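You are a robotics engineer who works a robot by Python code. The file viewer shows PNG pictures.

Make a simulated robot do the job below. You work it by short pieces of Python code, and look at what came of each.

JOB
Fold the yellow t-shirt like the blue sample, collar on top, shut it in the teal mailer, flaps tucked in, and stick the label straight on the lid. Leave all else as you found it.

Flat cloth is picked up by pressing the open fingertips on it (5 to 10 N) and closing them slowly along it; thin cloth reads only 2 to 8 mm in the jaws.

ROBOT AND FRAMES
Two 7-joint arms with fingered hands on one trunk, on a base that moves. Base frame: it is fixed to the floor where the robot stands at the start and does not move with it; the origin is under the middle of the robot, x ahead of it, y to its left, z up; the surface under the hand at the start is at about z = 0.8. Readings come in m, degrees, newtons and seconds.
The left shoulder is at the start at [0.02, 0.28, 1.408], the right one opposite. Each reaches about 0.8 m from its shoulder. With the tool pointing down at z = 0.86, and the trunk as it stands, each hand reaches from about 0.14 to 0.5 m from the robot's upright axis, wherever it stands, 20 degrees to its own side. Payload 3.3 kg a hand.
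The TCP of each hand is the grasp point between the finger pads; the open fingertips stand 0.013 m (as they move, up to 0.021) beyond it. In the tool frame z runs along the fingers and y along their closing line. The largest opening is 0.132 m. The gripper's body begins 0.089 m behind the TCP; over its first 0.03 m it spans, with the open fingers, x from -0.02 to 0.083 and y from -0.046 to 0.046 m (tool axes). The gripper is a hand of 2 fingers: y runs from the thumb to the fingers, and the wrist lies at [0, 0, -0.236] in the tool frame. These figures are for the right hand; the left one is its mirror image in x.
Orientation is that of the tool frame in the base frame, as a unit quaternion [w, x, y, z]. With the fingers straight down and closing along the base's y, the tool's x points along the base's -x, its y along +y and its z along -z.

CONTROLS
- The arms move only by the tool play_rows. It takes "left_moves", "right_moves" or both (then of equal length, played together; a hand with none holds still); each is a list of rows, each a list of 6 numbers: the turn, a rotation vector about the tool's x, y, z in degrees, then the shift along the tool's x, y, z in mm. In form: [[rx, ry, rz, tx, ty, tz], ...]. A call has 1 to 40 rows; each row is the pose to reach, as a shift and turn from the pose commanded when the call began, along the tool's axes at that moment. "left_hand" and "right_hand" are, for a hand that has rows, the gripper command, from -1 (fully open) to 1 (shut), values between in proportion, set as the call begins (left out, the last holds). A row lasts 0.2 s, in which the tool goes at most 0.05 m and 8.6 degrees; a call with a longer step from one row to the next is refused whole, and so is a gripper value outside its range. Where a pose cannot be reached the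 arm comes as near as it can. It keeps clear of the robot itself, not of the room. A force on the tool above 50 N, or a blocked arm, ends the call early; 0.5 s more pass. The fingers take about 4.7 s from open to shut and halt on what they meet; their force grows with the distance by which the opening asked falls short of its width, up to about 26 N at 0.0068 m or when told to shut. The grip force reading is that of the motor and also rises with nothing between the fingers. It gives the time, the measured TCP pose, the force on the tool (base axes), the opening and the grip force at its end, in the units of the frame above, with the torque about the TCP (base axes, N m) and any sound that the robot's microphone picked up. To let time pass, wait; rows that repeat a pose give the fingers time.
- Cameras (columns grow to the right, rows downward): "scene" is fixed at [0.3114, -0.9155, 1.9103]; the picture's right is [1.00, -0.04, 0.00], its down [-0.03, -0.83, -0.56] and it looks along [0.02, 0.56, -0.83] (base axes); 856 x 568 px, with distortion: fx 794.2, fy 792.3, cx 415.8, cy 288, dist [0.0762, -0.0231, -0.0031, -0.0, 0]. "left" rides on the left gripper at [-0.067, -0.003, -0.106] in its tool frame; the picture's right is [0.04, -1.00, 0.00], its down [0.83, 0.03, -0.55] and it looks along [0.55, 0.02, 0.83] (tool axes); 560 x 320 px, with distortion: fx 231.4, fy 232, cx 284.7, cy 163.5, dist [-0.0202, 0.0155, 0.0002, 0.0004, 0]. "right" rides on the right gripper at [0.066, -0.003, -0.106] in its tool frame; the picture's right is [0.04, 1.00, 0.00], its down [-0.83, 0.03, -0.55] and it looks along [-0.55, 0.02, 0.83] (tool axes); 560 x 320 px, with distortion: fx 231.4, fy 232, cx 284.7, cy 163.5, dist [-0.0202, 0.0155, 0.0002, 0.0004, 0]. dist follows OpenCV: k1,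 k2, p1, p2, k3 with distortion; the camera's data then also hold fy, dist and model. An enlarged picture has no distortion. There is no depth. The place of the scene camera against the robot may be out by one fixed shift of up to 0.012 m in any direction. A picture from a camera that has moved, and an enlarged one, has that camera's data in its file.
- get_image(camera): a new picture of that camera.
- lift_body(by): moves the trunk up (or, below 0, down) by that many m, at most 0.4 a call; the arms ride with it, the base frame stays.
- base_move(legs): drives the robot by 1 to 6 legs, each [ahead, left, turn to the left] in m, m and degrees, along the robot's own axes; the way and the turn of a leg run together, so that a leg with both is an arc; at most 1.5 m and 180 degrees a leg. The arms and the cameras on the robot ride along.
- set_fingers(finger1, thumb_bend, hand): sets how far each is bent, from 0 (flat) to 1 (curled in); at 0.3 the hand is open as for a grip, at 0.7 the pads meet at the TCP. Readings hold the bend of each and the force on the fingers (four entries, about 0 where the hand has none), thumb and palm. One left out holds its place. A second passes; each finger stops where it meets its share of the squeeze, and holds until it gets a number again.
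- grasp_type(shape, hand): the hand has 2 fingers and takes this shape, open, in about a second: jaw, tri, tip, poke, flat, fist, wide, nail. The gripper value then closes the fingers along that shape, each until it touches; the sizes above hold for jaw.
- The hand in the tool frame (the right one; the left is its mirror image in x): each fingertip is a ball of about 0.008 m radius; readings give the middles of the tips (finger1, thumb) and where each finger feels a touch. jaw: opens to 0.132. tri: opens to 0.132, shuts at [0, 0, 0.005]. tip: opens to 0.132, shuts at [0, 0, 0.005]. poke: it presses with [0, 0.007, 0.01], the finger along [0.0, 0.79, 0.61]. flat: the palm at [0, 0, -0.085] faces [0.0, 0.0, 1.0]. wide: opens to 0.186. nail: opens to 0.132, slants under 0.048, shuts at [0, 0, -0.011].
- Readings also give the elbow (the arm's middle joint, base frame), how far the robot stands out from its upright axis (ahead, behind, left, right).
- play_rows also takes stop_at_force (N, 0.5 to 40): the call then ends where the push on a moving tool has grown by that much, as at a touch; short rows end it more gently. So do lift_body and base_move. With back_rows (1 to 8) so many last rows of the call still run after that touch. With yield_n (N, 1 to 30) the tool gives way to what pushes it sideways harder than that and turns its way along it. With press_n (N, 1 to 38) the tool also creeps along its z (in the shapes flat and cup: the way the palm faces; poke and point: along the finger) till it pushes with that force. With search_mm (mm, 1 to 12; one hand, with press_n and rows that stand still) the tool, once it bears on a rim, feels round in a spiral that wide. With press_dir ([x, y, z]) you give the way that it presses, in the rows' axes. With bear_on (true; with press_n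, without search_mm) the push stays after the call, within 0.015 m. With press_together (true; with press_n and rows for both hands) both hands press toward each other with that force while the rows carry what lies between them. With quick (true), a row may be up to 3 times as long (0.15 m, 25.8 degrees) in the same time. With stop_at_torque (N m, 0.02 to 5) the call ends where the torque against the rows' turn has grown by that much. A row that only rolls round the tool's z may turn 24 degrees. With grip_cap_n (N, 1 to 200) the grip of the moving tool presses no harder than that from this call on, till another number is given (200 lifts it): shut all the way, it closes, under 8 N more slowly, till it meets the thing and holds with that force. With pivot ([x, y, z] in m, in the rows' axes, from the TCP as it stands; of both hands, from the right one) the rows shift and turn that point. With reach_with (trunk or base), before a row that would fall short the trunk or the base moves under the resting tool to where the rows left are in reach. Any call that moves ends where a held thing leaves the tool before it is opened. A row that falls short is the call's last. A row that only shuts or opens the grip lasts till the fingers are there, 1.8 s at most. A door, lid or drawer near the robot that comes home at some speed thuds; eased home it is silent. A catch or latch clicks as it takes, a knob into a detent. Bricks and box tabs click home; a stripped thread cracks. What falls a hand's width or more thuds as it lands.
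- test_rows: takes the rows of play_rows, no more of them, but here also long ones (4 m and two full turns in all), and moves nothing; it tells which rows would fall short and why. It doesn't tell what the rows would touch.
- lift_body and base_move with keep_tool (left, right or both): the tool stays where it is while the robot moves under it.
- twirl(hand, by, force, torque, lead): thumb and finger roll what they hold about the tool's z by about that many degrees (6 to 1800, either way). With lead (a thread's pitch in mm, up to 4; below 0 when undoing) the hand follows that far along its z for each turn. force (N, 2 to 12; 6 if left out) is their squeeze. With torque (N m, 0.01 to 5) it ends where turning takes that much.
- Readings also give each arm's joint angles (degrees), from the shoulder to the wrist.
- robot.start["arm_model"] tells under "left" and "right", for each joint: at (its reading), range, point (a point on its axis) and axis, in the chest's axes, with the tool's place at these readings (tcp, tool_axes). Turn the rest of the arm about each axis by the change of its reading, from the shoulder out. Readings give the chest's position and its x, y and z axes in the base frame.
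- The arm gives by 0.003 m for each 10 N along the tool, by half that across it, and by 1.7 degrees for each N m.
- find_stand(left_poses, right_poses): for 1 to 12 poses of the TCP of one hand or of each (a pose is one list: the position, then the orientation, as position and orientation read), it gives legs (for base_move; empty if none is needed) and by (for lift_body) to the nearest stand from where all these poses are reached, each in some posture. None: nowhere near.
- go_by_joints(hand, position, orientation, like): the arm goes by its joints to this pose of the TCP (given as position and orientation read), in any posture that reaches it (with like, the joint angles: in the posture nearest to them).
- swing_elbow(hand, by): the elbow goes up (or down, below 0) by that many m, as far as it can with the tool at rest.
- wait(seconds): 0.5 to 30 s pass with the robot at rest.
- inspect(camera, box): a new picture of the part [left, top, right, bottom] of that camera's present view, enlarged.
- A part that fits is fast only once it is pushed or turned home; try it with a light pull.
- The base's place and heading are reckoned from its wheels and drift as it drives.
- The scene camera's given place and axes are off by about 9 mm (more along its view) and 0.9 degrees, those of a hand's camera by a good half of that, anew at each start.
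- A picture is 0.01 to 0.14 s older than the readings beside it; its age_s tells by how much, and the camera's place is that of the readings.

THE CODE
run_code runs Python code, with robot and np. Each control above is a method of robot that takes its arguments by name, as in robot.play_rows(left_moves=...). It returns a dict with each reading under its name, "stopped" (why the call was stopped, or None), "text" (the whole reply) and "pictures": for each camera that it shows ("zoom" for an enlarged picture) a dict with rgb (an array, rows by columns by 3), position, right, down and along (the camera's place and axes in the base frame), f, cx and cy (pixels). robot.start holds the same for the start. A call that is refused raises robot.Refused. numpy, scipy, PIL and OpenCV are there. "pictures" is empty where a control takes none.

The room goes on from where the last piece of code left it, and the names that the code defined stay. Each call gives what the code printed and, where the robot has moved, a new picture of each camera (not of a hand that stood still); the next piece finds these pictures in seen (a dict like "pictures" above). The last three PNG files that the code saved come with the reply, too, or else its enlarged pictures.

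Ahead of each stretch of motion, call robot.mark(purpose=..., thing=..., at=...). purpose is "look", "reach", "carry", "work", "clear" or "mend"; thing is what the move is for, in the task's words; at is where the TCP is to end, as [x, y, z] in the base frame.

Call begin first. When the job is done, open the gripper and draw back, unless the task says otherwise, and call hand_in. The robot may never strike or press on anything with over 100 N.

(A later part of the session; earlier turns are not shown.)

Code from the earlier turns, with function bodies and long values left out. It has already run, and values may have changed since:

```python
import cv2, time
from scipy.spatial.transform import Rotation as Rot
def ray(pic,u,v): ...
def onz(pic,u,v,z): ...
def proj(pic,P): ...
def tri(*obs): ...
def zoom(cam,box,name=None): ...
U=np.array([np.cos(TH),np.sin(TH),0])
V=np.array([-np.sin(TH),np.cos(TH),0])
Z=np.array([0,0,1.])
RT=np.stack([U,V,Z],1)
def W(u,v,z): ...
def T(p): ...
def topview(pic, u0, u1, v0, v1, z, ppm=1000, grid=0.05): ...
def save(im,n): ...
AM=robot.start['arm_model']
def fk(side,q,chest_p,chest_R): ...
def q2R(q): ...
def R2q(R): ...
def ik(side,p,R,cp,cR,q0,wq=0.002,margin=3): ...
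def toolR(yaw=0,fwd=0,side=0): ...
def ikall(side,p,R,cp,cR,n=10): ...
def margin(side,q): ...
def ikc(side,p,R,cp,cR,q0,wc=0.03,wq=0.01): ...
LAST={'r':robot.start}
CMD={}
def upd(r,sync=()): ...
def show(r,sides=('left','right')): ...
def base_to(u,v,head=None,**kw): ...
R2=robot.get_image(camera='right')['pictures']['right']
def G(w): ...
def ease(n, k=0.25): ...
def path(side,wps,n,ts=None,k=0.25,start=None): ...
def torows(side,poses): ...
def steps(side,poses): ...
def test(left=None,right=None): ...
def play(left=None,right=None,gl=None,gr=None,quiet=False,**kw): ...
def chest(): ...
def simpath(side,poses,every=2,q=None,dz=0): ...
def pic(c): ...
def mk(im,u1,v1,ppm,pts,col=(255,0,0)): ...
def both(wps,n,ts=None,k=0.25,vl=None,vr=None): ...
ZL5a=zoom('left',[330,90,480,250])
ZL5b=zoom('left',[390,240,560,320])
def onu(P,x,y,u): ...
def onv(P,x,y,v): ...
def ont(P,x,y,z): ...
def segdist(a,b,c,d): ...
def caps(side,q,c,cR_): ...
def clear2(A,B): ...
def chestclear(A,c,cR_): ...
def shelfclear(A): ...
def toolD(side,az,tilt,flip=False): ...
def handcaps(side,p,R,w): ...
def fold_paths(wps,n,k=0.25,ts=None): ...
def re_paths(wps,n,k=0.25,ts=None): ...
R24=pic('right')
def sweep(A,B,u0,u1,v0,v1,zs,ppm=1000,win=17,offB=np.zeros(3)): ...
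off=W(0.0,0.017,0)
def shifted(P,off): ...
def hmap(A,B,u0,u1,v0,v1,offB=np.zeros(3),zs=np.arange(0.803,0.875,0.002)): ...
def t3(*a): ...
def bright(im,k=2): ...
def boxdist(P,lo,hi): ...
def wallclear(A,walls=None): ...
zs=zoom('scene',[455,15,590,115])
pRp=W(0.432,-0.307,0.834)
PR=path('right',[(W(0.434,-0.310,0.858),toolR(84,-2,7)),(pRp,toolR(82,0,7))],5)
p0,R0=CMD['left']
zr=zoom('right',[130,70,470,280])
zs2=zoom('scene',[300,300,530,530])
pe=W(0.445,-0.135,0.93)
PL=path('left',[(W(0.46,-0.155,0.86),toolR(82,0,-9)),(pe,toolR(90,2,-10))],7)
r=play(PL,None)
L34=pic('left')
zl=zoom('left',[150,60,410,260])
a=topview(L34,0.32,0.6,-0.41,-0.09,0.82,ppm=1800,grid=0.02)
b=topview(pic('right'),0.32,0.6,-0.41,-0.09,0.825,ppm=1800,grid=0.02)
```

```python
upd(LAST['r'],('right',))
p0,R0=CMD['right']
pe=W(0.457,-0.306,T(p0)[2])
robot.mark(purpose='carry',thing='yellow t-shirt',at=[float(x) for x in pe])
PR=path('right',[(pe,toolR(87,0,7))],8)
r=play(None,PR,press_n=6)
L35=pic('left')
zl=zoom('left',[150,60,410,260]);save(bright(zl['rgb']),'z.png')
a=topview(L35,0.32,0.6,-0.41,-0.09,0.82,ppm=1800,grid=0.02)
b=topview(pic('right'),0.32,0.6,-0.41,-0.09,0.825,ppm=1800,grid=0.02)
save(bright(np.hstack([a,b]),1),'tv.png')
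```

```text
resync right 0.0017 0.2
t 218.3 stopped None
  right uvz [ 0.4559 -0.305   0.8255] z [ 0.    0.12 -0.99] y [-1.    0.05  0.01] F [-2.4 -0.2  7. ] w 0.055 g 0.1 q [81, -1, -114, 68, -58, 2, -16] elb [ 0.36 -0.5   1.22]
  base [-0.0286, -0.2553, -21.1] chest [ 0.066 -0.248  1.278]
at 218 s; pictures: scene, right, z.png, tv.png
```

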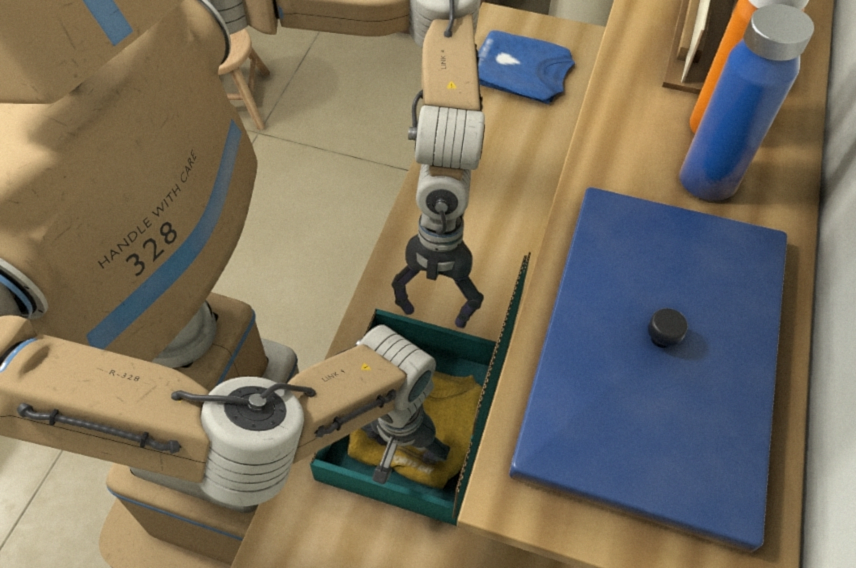

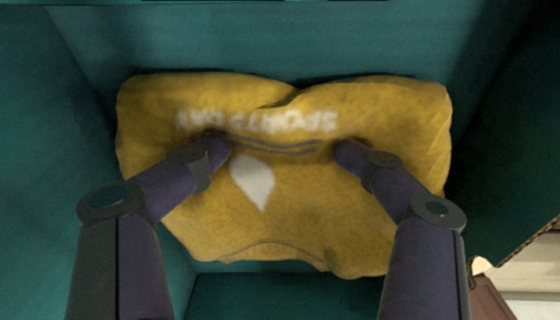

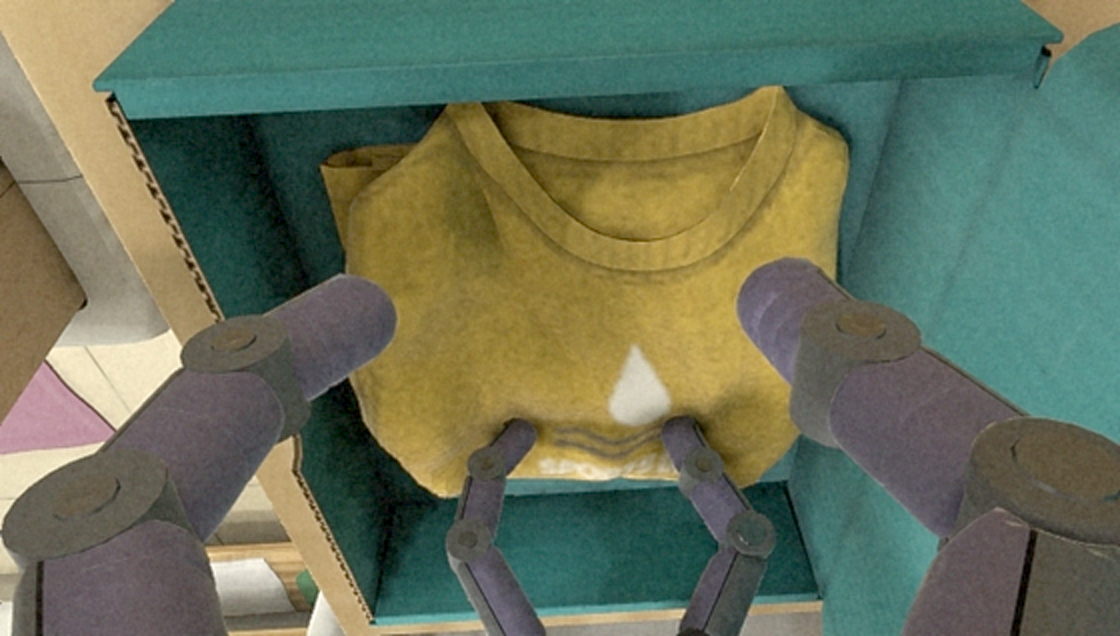

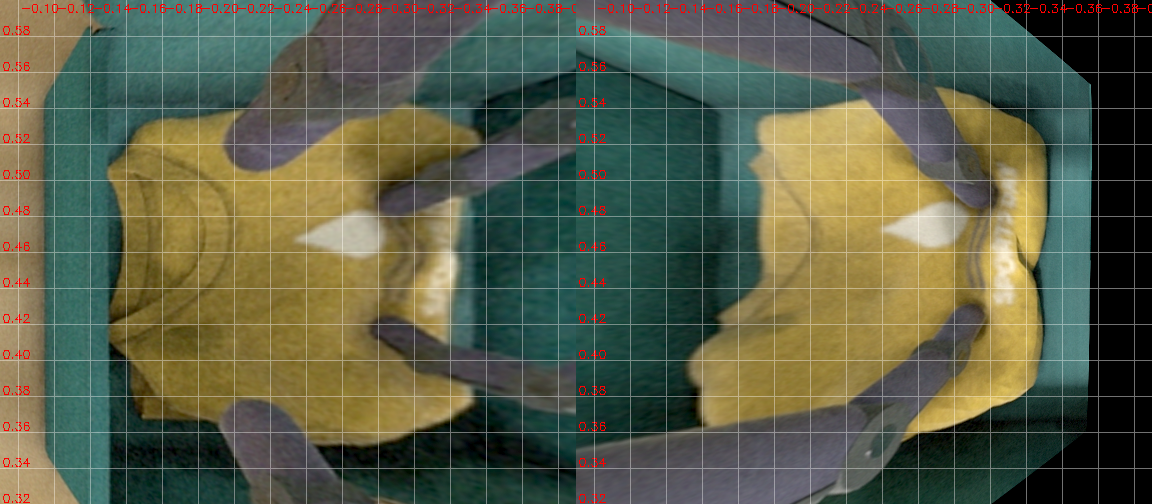

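```python
pe=W(0.44,-0.365,0.945)
robot.mark(purpose='clear',thing='yellow t-shirt',at=[float(x) for x in pe])
PR=path('right',[(W(0.456,-0.309,0.862),toolR(87,0,7)),(pe,toolR(88,4,12))],8)
r=play(None,PR)
L36=pic('left');R36=pic('right');S36=pic('scene')
zl=zoom('left',[150,60,410,260]);zr=zoom('right',[150,60,410,260]);save(np.vstack([bright(zl['rgb']),bright(zr['rgb'])]),'z.png')
a=topview(L36,0.32,0.6,-0.41,-0.09,0.825,ppm=1800,grid=0.02)
b=topview(R36,0.32,0.6,-0.41,-0.09,0.825,ppm=1800,grid=0.02)
save(bright(np.hstack([a,b]),1),'tv.png')
zs2=zoom('scene',[290,230,560,560]); save(bright(zs2['rgb'],1),'zs.png')
```

```text
t 220.6 stopped None
  right uvz [ 0.4414 -0.3664  0.9437] z [ 0.06  0.21 -0.98] y [-1.    0.04 -0.06] F [0.1 0.3 0.3] w 0.0558 g 0.1 q [94, 22, -104, 104, -65, -2, -7] elb [ 0.36 -0.62  1.29]
  base [-0.0286, -0.2553, -21.1] chest [ 0.067 -0.249  1.278]
at 221 s; pictures: scene, right, z.png, tv.png, zs.png
```

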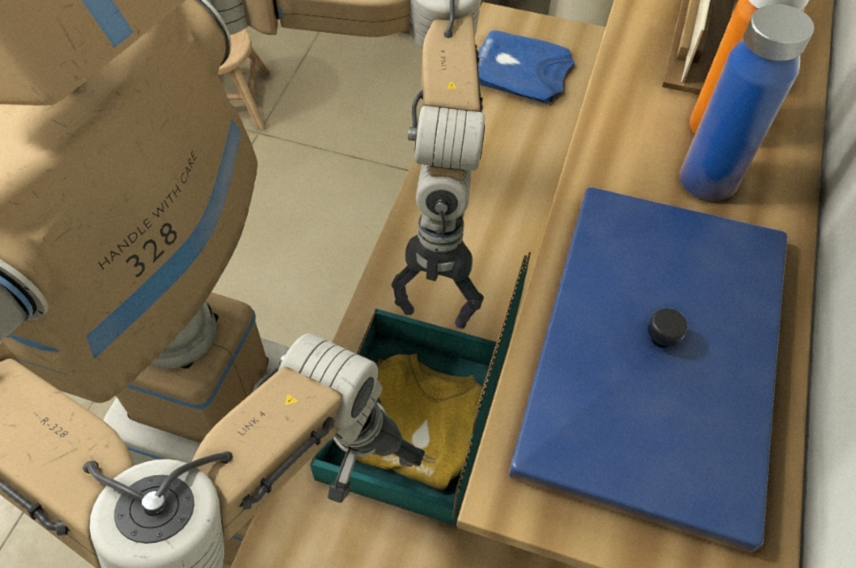

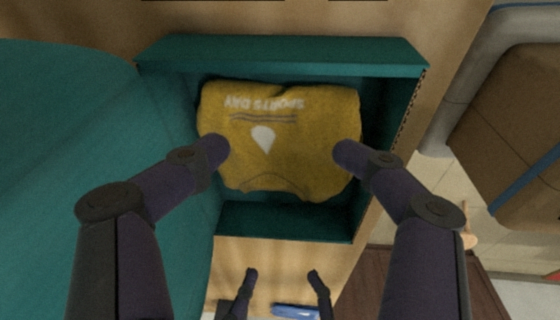

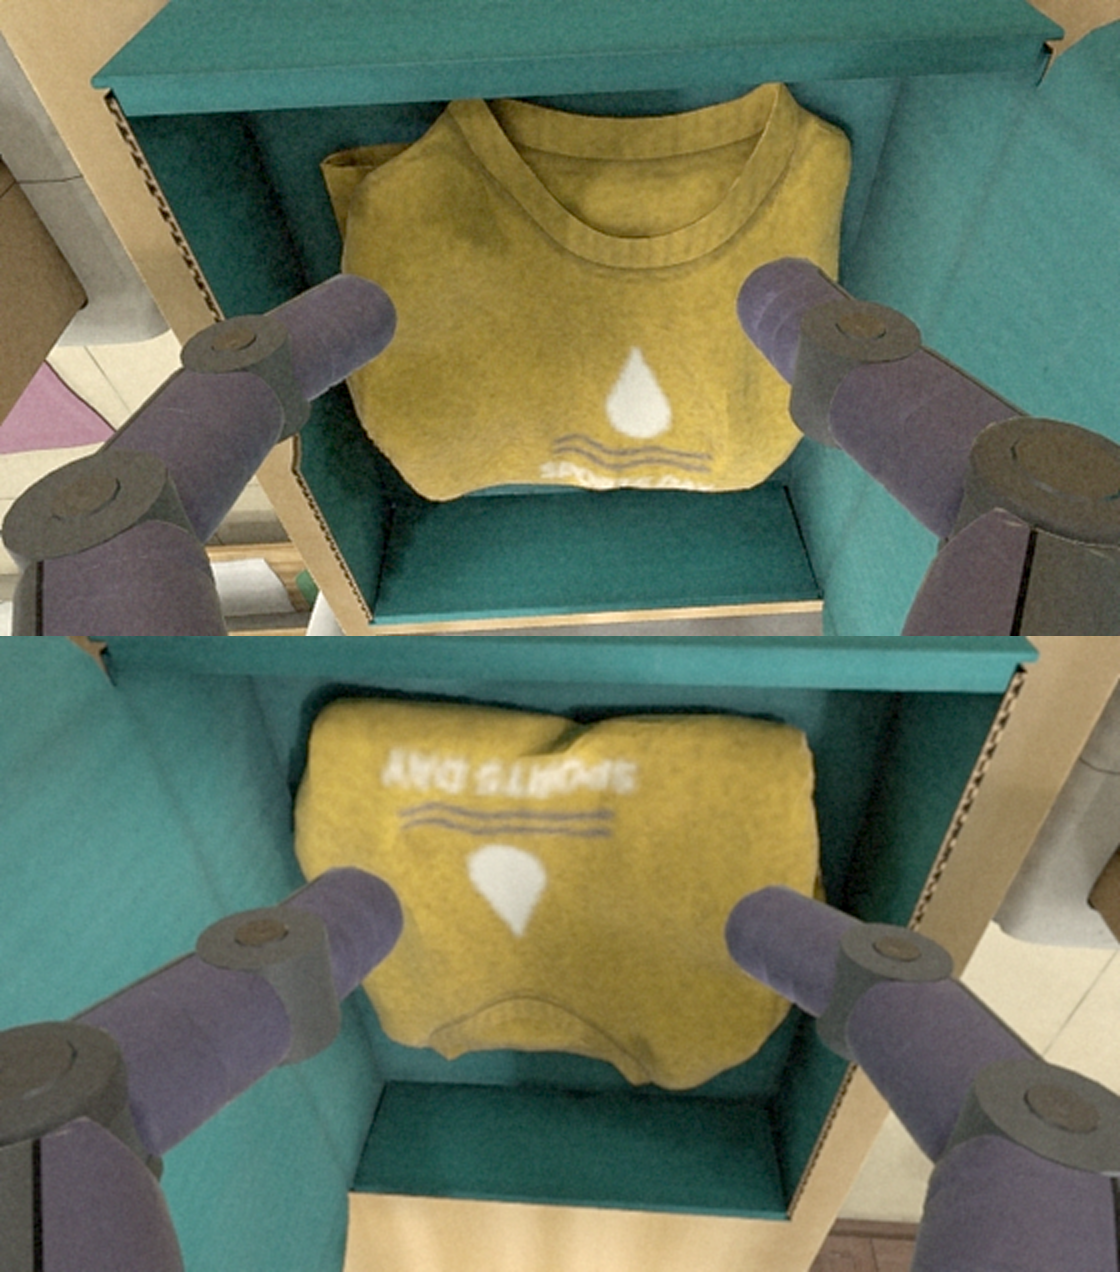

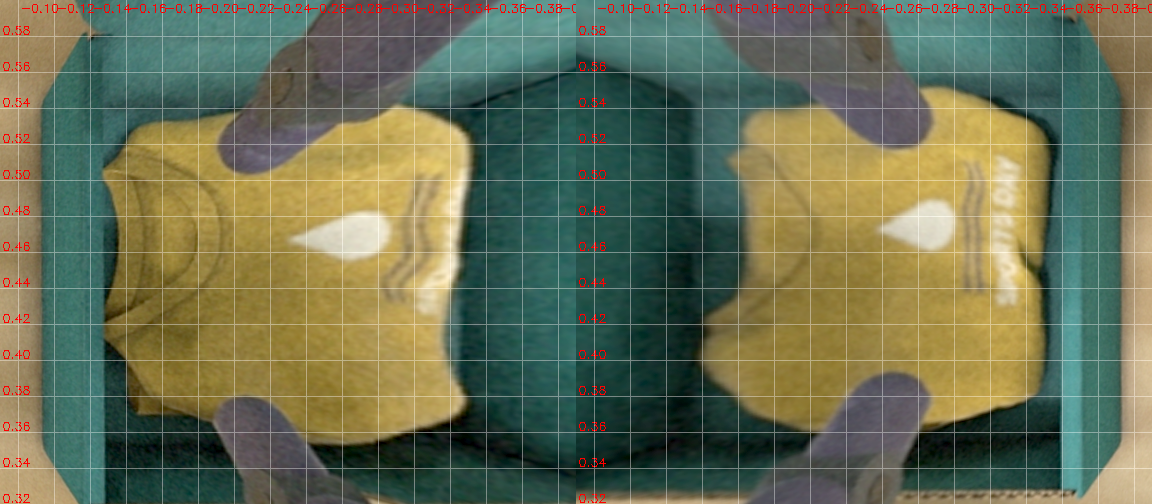

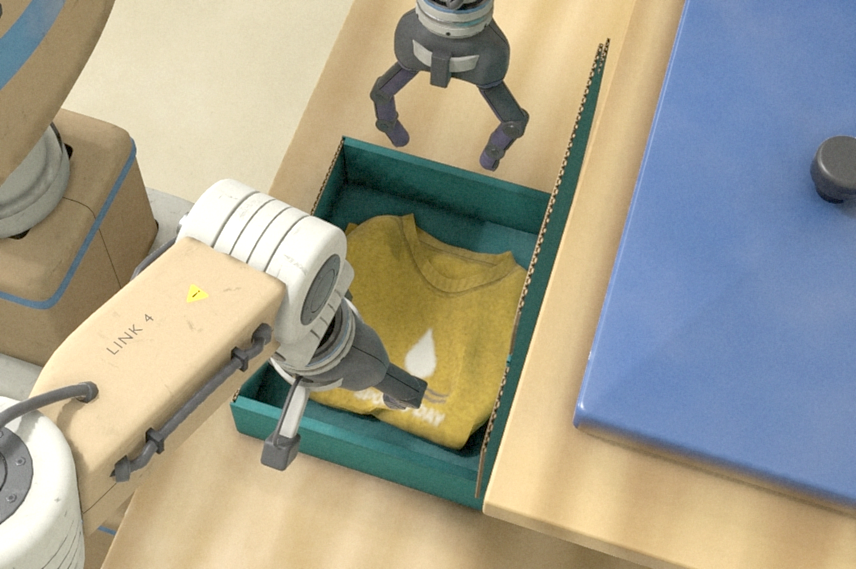

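```python
names=['L0','L1','L2','R2','L3','R3','L4','R4','L5','R5','L7','R7','L8','R8','R9','R10','R11','R12','R13','R14','R15','R16','R19','R20','R21','R22','R23','R24','L22','L23','L24']
ims=[]
for n in names:
    im=globals()[n]['rgb'].copy()
    im=cv2.resize(bright(im,1),(336,192));cv2.putText(im,n,(3,16),0,0.6,(255,0,0),2);ims.append(im)
while len(ims)%4: ims.append(np.zeros_like(ims[0]))
save(np.vstack([np.hstack(ims[i:i+4]) for i in range(0,len(ims),4)]),'all.png')
```

```text
at 221 s; pictures: all.png
```

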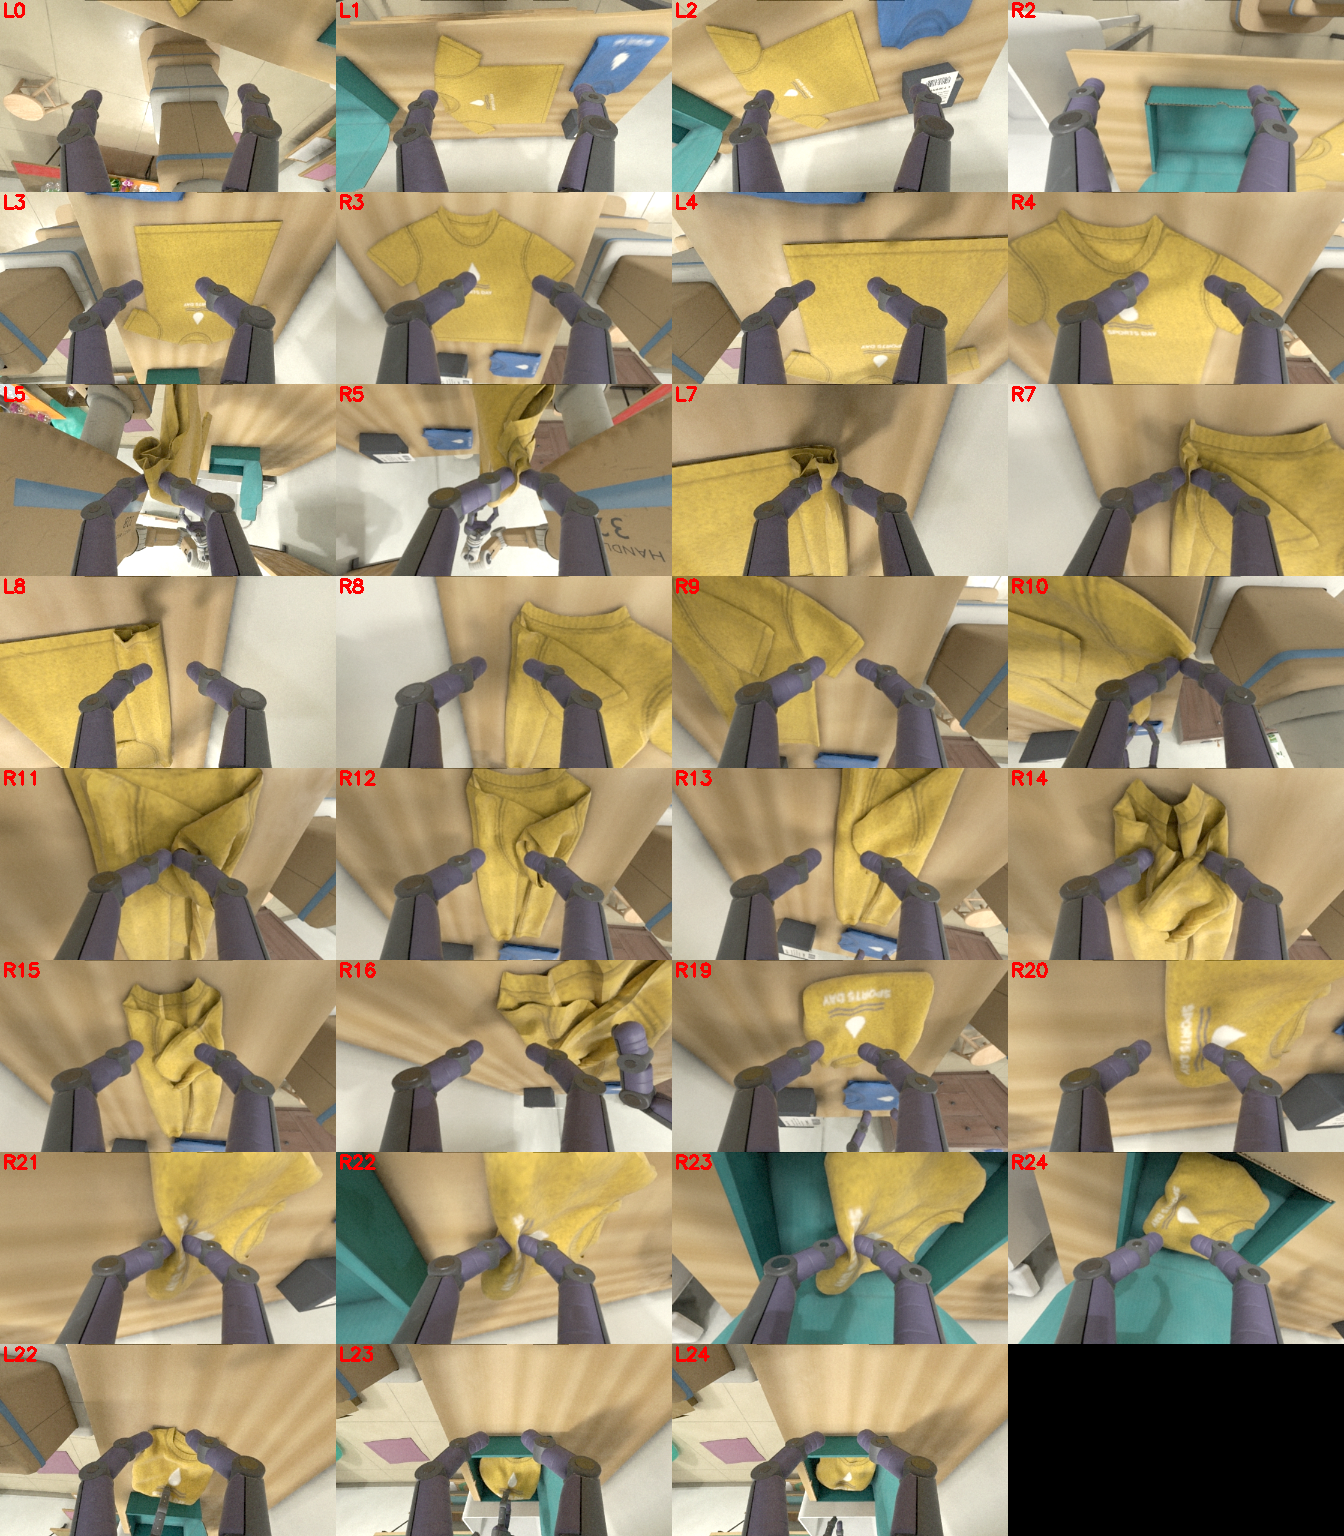

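```python
def frontview(P,u,v0=-0.48,v1=-0.02,z0=0.84,z1=1.17,ppm=1200,grid=0.02):
    zs=np.arange(z1,z0,-1/ppm);vs=np.arange(v1,v0,-1/ppm)
    vv,zz=np.meshgrid(vs,zs)
    Q=u*U+vv[...,None]*V+zz[...,None]*Z
    px=proj(P,Q.reshape(-1,3)).reshape(len(zs),len(vs),2).astype(np.float32)
    dep=(Q-np.array(P['position']))@np.array(P['along']);px[dep<0.02]=-100
    im=bright(cv2.remap(P['rgb'],px[...,0],px[...,1],cv2.INTER_CUBIC),1).copy();ov=im.copy()
    for z in np.arange(np.ceil(z0/grid)*grid,z1,grid):
        y=int(round((z1-z)*ppm));cv2.line(ov,(0,y),(im.shape[1],y),(255,255,255),1)
        for I in(im,ov):cv2.putText(I,'%.2f'%z,(2,y+4),0,0.35,(255,0,0),1)
    for i,v in enumerate(np.arange(np.ceil(v0/grid)*grid,v1,grid)):
        x=int(round((v1-v)*ppm));cv2.line(ov,(x,0),(x,im.shape[0]),(255,255,255),1)
        if i%2==0:
            for I in(im,ov):cv2.putText(I,'%.2f'%v,(x-18,10),0,0.35,(255,0,0),1)
    return cv2.addWeighted(im,0.75,ov,0.25,0)
A=[frontview(P,0.559) for P in (L36,R36,ZL5a,ZL5b,R24,R2)]
save(np.vstack([np.hstack(A[i:i+2]) for i in (0,2,4)]),'fv.png')
save(np.vstack([bright(ZL5a['rgb']),bright(ZL5b['rgb'])]),'z.png')
```

```text
at 221 s; pictures: fv.png, z.png
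```

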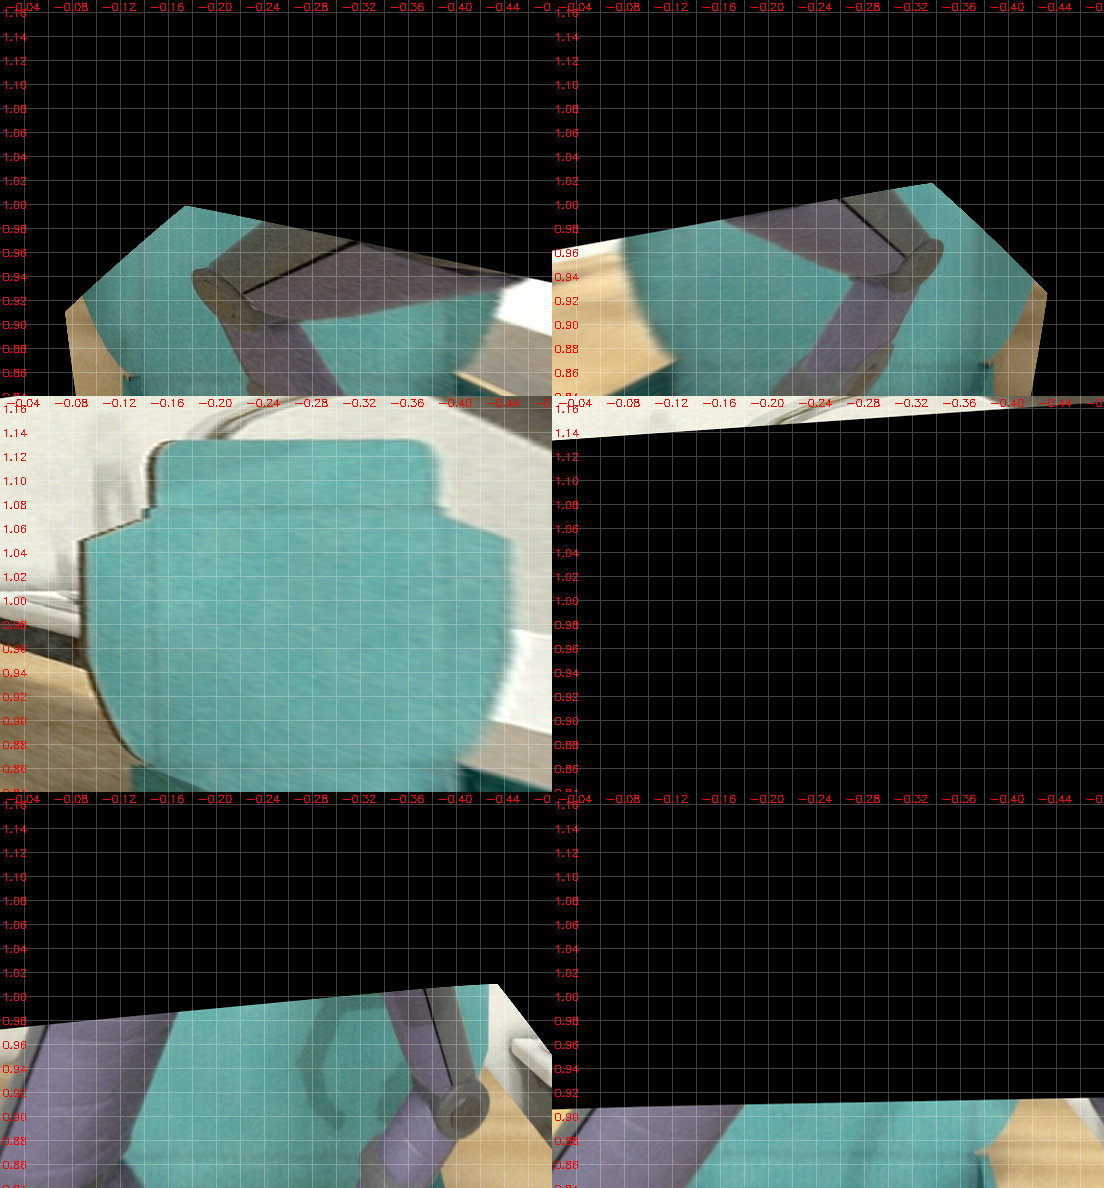

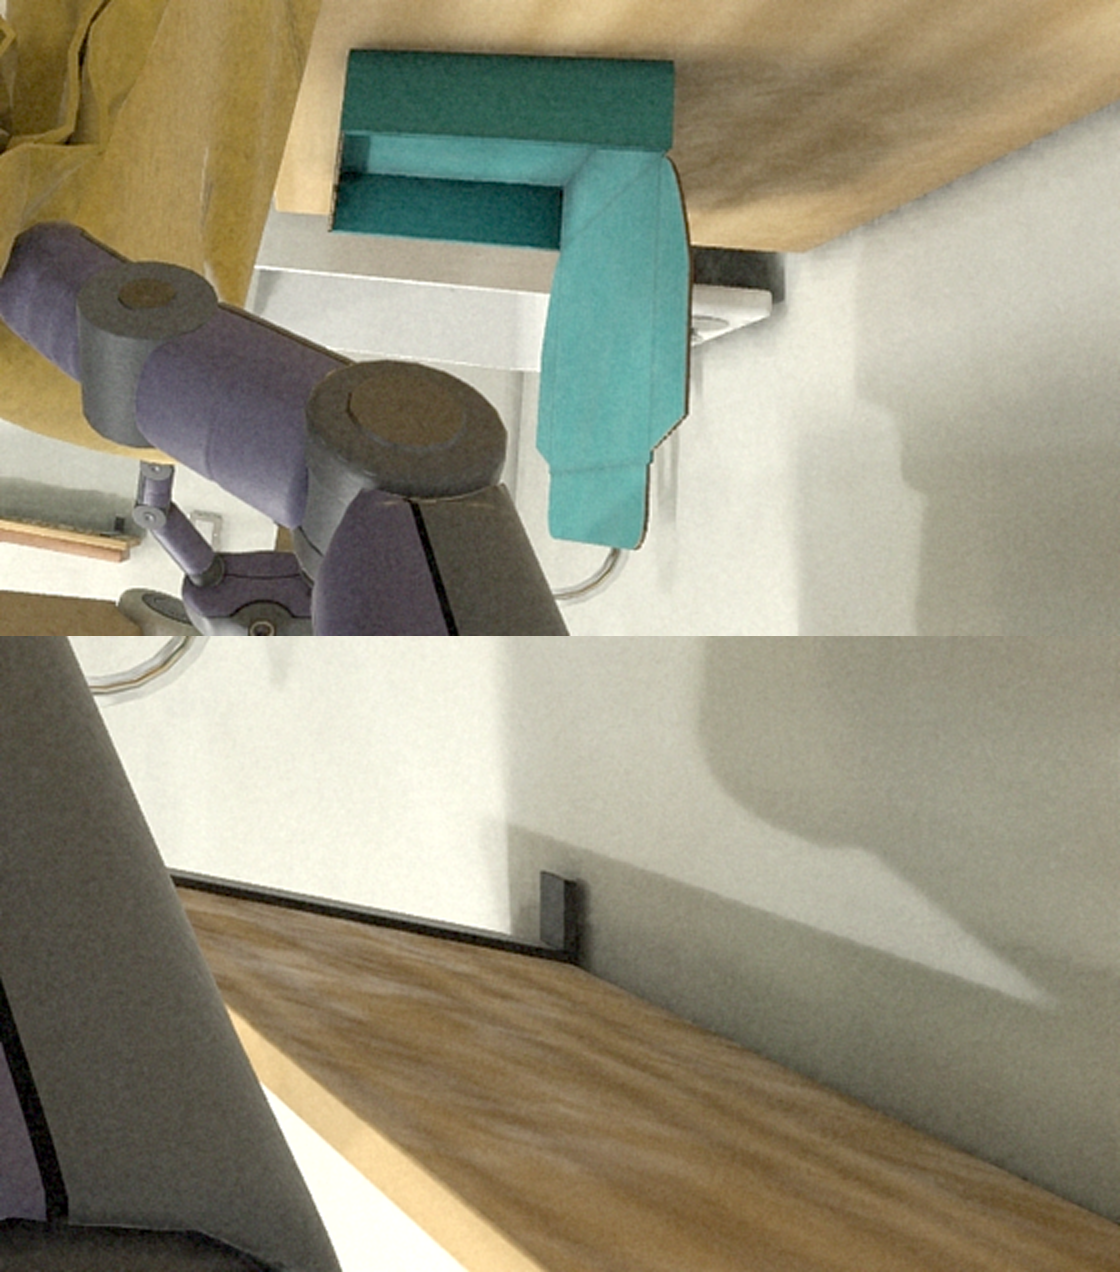

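```python
print(AM['right']['range'],AM['right']['at']);print(np.array(AM['right']['point']));print(np.array(AM['right']['axis']));print(AM['right']['tcp'])
R0_=np.array([[-1,0,0],[0,1,0],[0,0,-1.]]).T
E=lambda a,d:Rot.from_euler(a,d,degrees=True).as_matrix()
def toolF(pitch,side): return RT@E('y',-pitch)@E('x',side)@E('z',90)@R0_
def toolW(s,az,tilt):
    k=1 if s=='left' else -1
    return RT@E('z',k*az)@E('x',-k*tilt)@E('z',90)@R0_
CU,CZ=0.559,1.078
def flapP(th,pitch,side,v=-0.343,w=0.032,cu=None,cz=None):
    R=toolF(pitch,side);t=np.radians(th)
    return W((cu or CU)-w*np.sin(t),v,(cz or CZ)+w*np.cos(t))-0.005*R[:,2],R
c,cR=chest()
for side in(35,45,55):
    print('side',side)
    q=np.array(LAST['r']['right_joint angles'],float)
    pre=(flapP(0,28,side)[0]+W(-0.01,-0.04,0.04),toolF(28,side))
    P=path('right',[(W(0.47,-0.39,1.07),toolF(18,side*0.7)),pre,flapP(0,28,side)],14)+[flapP(t,p,side) for t,p in zip(np.linspace(10,135,10),np.linspace(33,100,10))]
    for i,(p,R) in enumerate(P):
        q,e,a=ikc('right',p,R,c,cR,q)
        if i in(6,10,13,16,19,23):
            A=caps('right',q,c,cR);print(i,T(p).round(3),q.round().astype(int),'err %.3f %.1f'%(e,a),'elb',T(fk('right',q,c,cR)[2][3]).round(2),'shelf %.3f %s'%shelfclear(A),'chest %.3f %s'%chestclear(A,c,cR))
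```

```text
[[-66.0, 170.0], [-23.0, 147.0], [-147.0, 147.0], [2.0, 144.0], [-84.0, 84.0], [-115.0, 115.0], [-172.0, 172.0]] [-6.36, 78.21, -14.88, 90.1, -68.63, -11.87, -1.26]
[[ 0.0172 -0.2107  0.0015]
 [ 0.0172 -0.2767  0.0016]
 [ 0.0153 -0.3623 -0.0159]
 [ 0.0372 -0.5605 -0.0669]
 [ 0.2214 -0.5776 -0.1429]
 [ 0.2219 -0.5634 -0.2122]
 [ 0.222  -0.5636 -0.2672]]
[[ 0.     -1.      0.0025]
 [-0.9941  0.0003  0.1088]
 [-0.0222 -0.9794 -0.2007]
 [ 0.3583 -0.1953  0.913 ]
 [-0.0206 -0.9793 -0.2013]
 [ 0.9998 -0.0215  0.0022]
 [ 0.0021 -0.0044 -1.    ]]
[0.2224, -0.5644, -0.4485]
side 35
6 [ 0.479 -0.392  1.088] [ 110   44 -100  119  -55    3  -16] err 0.000 0.0 elb [ 0.3  -0.71  1.35] shelf 0.111 palm chest 0.152 w6
10 [ 0.552 -0.382  1.152] [111  44 -98 104 -48  10 -30] err 0.000 0.0 elb [ 0.3  -0.71  1.36] shelf 0.031 palm chest 0.198 w6
13 [ 0.557 -0.346  1.114] [105  38 -99 103 -44   3 -30] err 0.000 0.0 elb [ 0.32 -0.68  1.34] shelf 0.052 w7 chest 0.195 w6
16 [ 0.536 -0.346  1.106] [  98   46 -101  123  -31  -26  -42] err 0.000 0.0 elb [ 0.3  -0.72  1.3 ] shelf 0.099 f2b chest 0.142 w6
19 [ 0.524 -0.346  1.085] [  72   50 -103  129   17  -42 -100] err 0.000 0.0 elb [ 0.27 -0.73  1.21] shelf 0.134 f2b chest 0.095 w6
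23 [ 0.532 -0.346  1.055] [  48   39 -106  106   58  -10 -141] err 0.000 0.0 elb [ 0.25 -0.69  1.11] shelf 0.183 f2b chest 0.085 w6
side 45
6 [ 0.476 -0.391  1.082] [105  49 -99 119 -49   4 -23] err 0.000 0.0 elb [ 0.29 -0.73  1.33] shelf 0.109 w6 chest 0.171 w6
10 [ 0.551 -0.384  1.152] [105  49 -96 101 -40  17 -37] err 0.000 0.0 elb [ 0.29 -0.73  1.33] shelf 0.033 palm chest 0.227 w6
13 [ 0.557 -0.347  1.113] [ 99  43 -97 100 -36  10 -38] err 0.000 0.0 elb [ 0.31 -0.71  1.31] shelf 0.042 w6 chest 0.219 fa
16 [ 0.537 -0.347  1.106] [ 92  52 -99 118 -21 -12 -55] err 0.000 0.0 elb [ 0.28 -0.74  1.28] shelf 0.101 f2b chest 0.173 w6
19 [ 0.524 -0.347  1.085] [  73   55 -102  123   12  -22  -95] err 0.000 0.0 elb [ 0.26 -0.75  1.22] shelf 0.133 f2b chest 0.133 w6
23 [ 0.533 -0.347  1.055] [  52   45 -105  104   46    1 -132] err 0.000 0.0 elb [ 0.25 -0.71  1.13] shelf 0.180 f2b chest 0.129 w6
side 55
6 [ 0.469 -0.39   1.067] [100  53 -99 118 -44   6 -27] err 0.000 0.0 elb [ 0.28 -0.74  1.31] shelf 0.110 w6 chest 0.182 w6
10 [ 0.55  -0.386  1.152] [ 98  52 -95  97 -32  26 -43] err 0.000 0.0 elb [ 0.28 -0.74  1.3 ] shelf 0.034 w6 chest 0.250 fa
13 [ 0.558 -0.347  1.113] [ 93  46 -96  96 -28  20 -44] err 0.000 0.0 elb [ 0.3  -0.72  1.29] shelf 0.037 w6 chest 0.238 fa
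16 [ 0.537 -0.347  1.105] [ 86  54 -97 111 -14   3 -62] err 0.000 0.0 elb [ 0.27 -0.75  1.26] shelf 0.104 w6 chest 0.206 w6
19 [ 0.525 -0.347  1.085] [  72   56 -101  115    9   -3  -93] err 0.000 0.0 elb [ 0.26 -0.75  1.22] shelf 0.133 f2b chest 0.173 w6
23 [ 0.534 -0.347  1.055] [  56   47 -103   98   36   13 -126] err 0.000 0.0 elb [ 0.26 -0.72  1.15] shelf 0.176 f2b chest 0.169 w6
at 221 s; pictures: none, as the robot has not moved
```

```python
SIDE=55
pg,Rg=flapP(0,28,SIDE)
preR=(W(0.553,-0.388,1.147),Rg)
PR=path('right',[(W(0.47,-0.40,1.06),toolF(16,38)),(W(0.52,-0.40,1.135),toolF(25,51)),preR],14)
preL=(W(0.548,-0.042,1.005),toolW('left',25,55))
PL=path('left',[(W(0.465,-0.075,0.965),toolW('left',8,30)),(W(0.515,-0.04,0.995),toolW('left',20,48)),preL],14)
test(PL,PR)
qL=simpath('left',PL,3)
LID={'lid':((0.555,-0.425,0.86),(0.563,-0.075,1.06)),'flap':((0.555,-0.37,1.06),(0.563,-0.128,1.134))}
print([wallclear(handcaps('left',p,R,0.06-0.025*i/13),LID)[0] for i,(p,R) in enumerate(PL)])
print([wallclear(handcaps('right',p,R,0.055-0.02*i/13),LID)[0] for i,(p,R) in enumerate(PR)])
print(shelfclear(caps('left',qL,c,cR)))
```

```text
L steps (np.float64(0.0157), np.float64(4.5))
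R steps (np.float64(0.0285), np.float64(4.5))
every row is in reach
left fingertips at the last pose, as now bent (base frame): [[0.46, -0.237, 1.002], [0.539, -0.23, 1.002]]
right fingertips at the last pose, as now bent (base frame): [[0.358, -0.544, 1.125], [0.417, -0.567, 1.159]]
   2 [ 0.449 -0.109  0.943] [  95   30 -108  104  -57    2  -13] err 0.000 0.0 elb [0.35 0.16 1.29] j5 [ 0.43 -0.02  1.24]
   5 [ 0.465 -0.075  0.965] [  93   46 -106  105  -48   10  -21] err 0.000 0.0 elb [0.31 0.22 1.28] j5 [0.43 0.07 1.23]
   8 [ 0.493 -0.051  0.984] [  90   56 -103  103  -39   14  -24] err 0.000 0.0 elb [0.28 0.26 1.27] j5 [0.42 0.13 1.22]
   11 [ 0.532 -0.039  1.001] [  84   59 -101   98  -28   18  -23] err 0.000 0.0 elb [0.26 0.27 1.25] j5 [0.42 0.17 1.2 ]
   13 [ 0.548 -0.042  1.005] [ 82  59 -99  96 -24  18 -22] err 0.000 0.0 elb [0.26 0.27 1.25] j5 [0.43 0.17 1.19]
[0.0312, 0.0307, 0.0291, 0.0261, 0.0252, 0.0285, 0.0289, 0.0314, 0.0339, 0.033, 0.0342, 0.0338, 0.0311, 0.0249]
[0.0389, 0.0383, 0.0368, 0.0343, 0.0313, 0.0305, 0.0324, 0.0361, 0.0396, 0.0335, 0.0224, 0.0182, 0.0187, 0.018]
(np.float64(0.11535764421610561), 'w6')
at 221 s; pictures: scene
```

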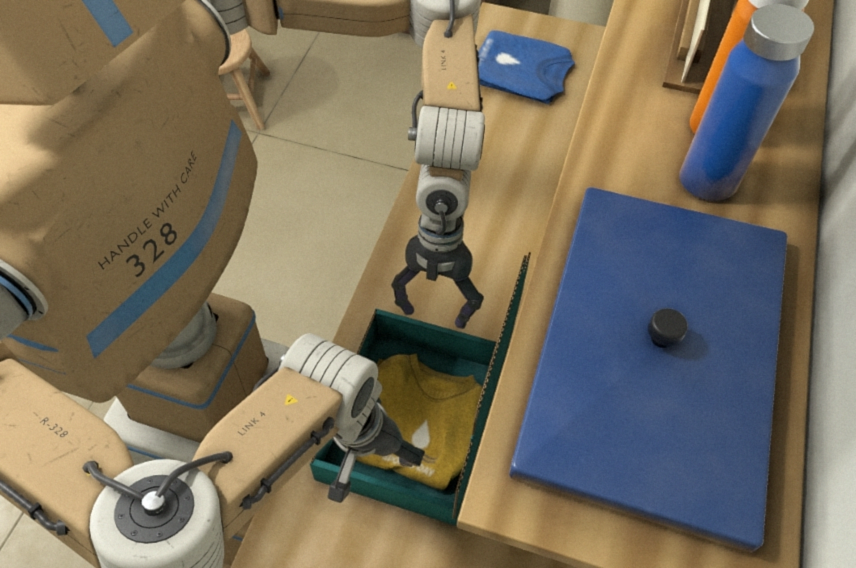

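```python
Ss=shifted(zs2,off)
for n,x,y,z in[('left wing corner',606,41,1.05),('flap top',540,235,1.133),('flap top2',488,440,1.133),('right wing top',480,497,1.05),('hinge right',487,505,0.866)]:
    print(n,ont(Ss,x,y,z))
z3=zoom('scene',[440,240,560,540]);save(bright(z3['rgb'],1),'z3.png')
robot.mark(purpose='reach',thing='tuck flap and wing of the teal mailer',at=[float(x) for x in preR[0]])
r=play(PL,PR,gl=G(0.036),gr=G(0.036))
L40=pic('left');R40=pic('right');S40=pic('scene')
save(np.vstack([bright(L40['rgb']),bright(R40['rgb'])]),'hands.png')
```

```text
left wing corner [ 0.5561 -0.077   1.05  ]
flap top [ 0.5578 -0.3046  1.133 ]
flap top2 [ 0.5644 -0.4458  1.133 ]
right wing top [ 0.5651 -0.4527  1.05  ]
hinge right [ 0.5621 -0.3972  0.866 ]
t 224.0 stopped None
  left uvz [ 0.5474 -0.041   1.0044] z [ 0.35 -0.74 -0.57] y [-0.9  -0.43  0.  ] F [-0.   0.1 -0.1] w 0.0351 g 0.1 q [73, 60, -86, 96, -30, 18, -26] elb [0.25 0.27 1.23]
  right uvz [ 0.5561 -0.3896  1.1445] z [ 0.27  0.82 -0.5 ] y [-0.89  0.   -0.46] F [-0.1  0.3  0.4] w 0.0363 g 0.0 q [94, 51, -90, 96, -36, 26, -46] elb [ 0.28 -0.74  1.29]
  base [-0.0286, -0.2553, -21.1] chest [ 0.067 -0.248  1.278]
at 224 s; pictures: scene, right, left, z3.png, hands.png
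```

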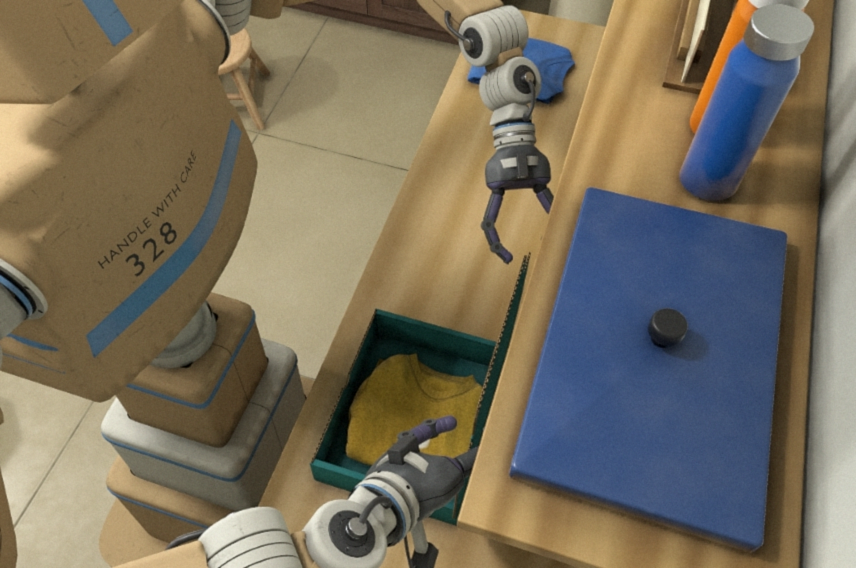

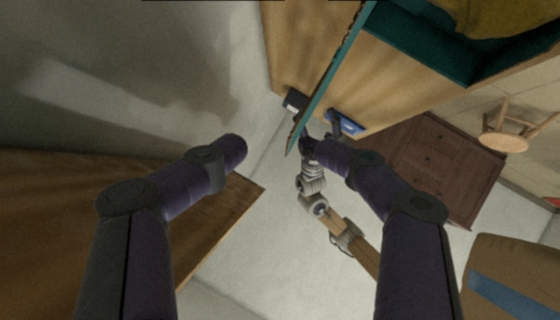

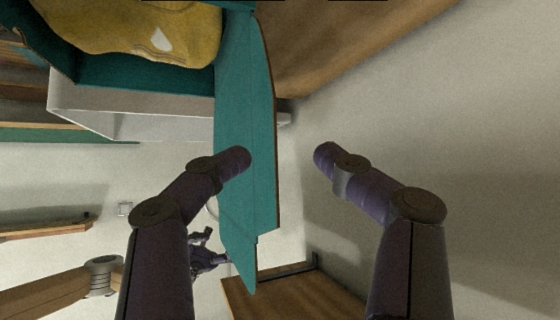

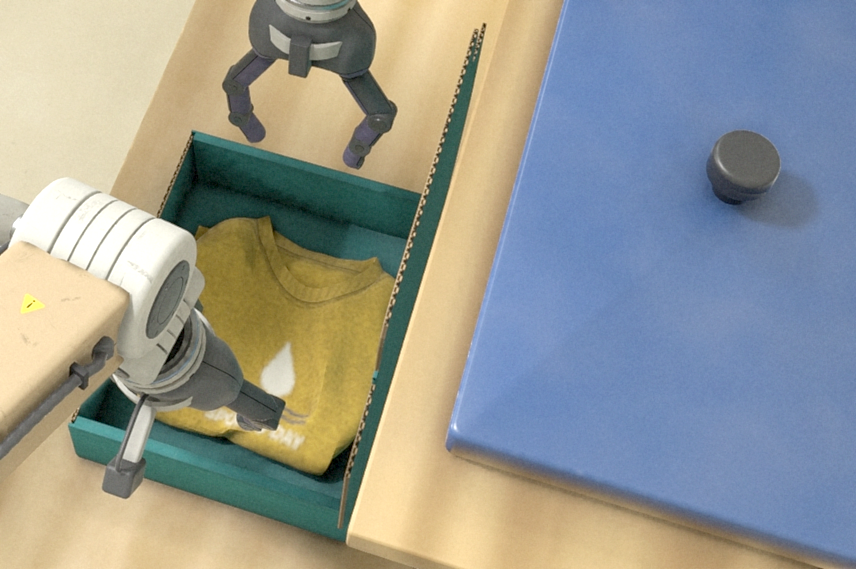

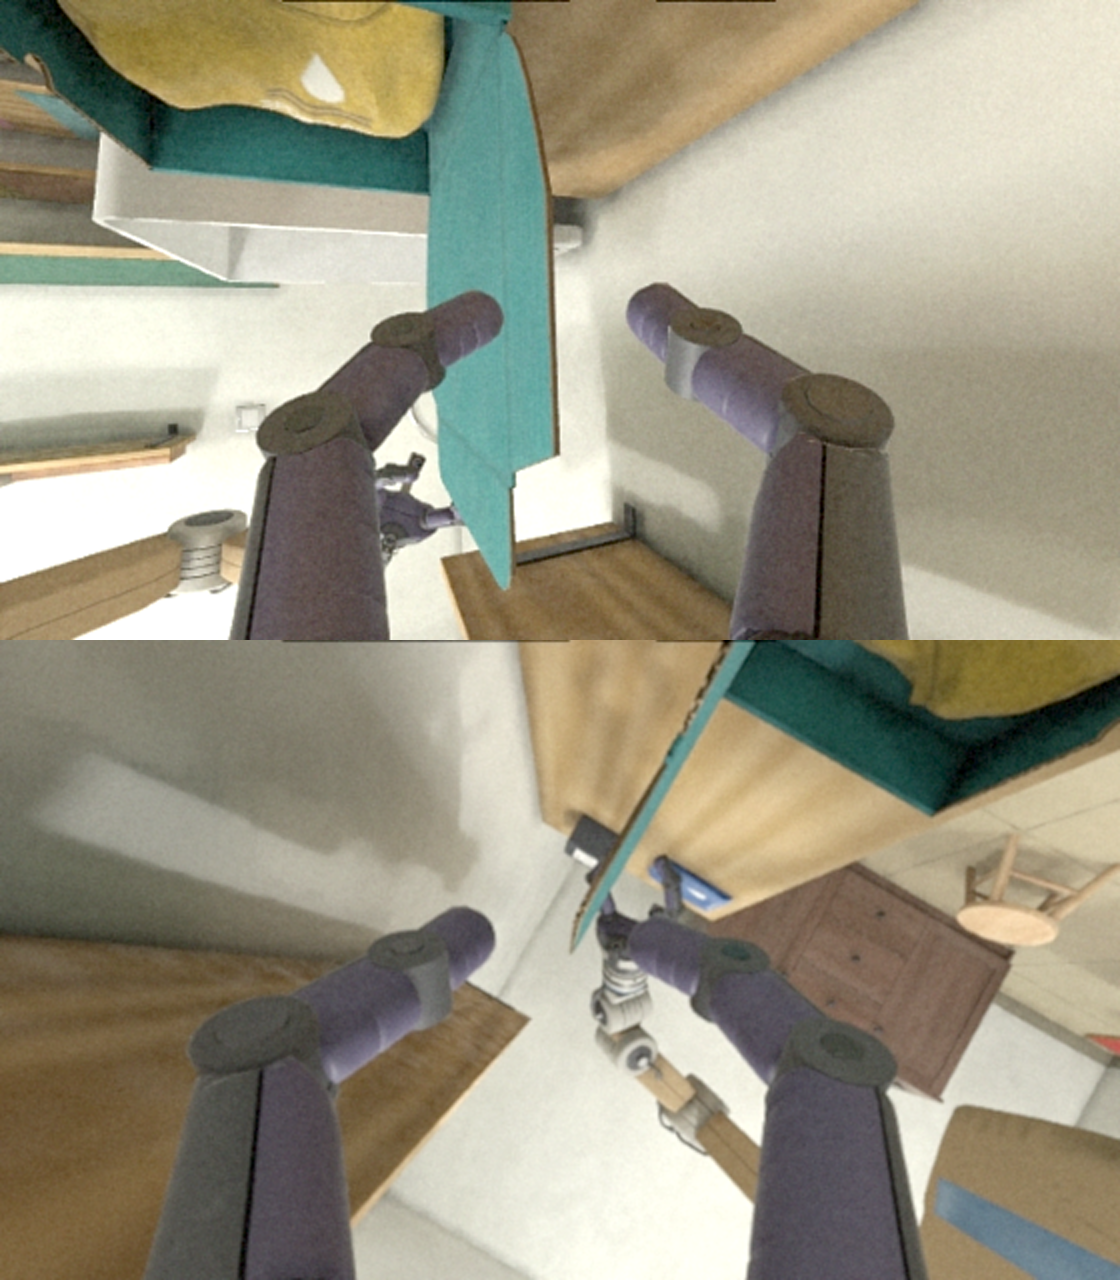

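```python
ZL40=zoom('left',[190,200,330,310]); ZL40b=zoom('left',[190,0,330,110]); ZR40=zoom('right',[240,70,380,180]);ZR40b=zoom('right',[280,0,420,90])
save(np.vstack([bright(ZL40['rgb']),bright(ZL40b['rgb'])]),'z.png');save(np.vstack([bright(ZR40['rgb']),bright(ZR40b['rgb'])]),'z2.png')
print(T(L40['position']),T(R40['position']))
```

```text
[0.4968 0.0722 1.0092] [ 0.5562 -0.5146  1.1509]
at 224 s; pictures: z.png, z2.png
```

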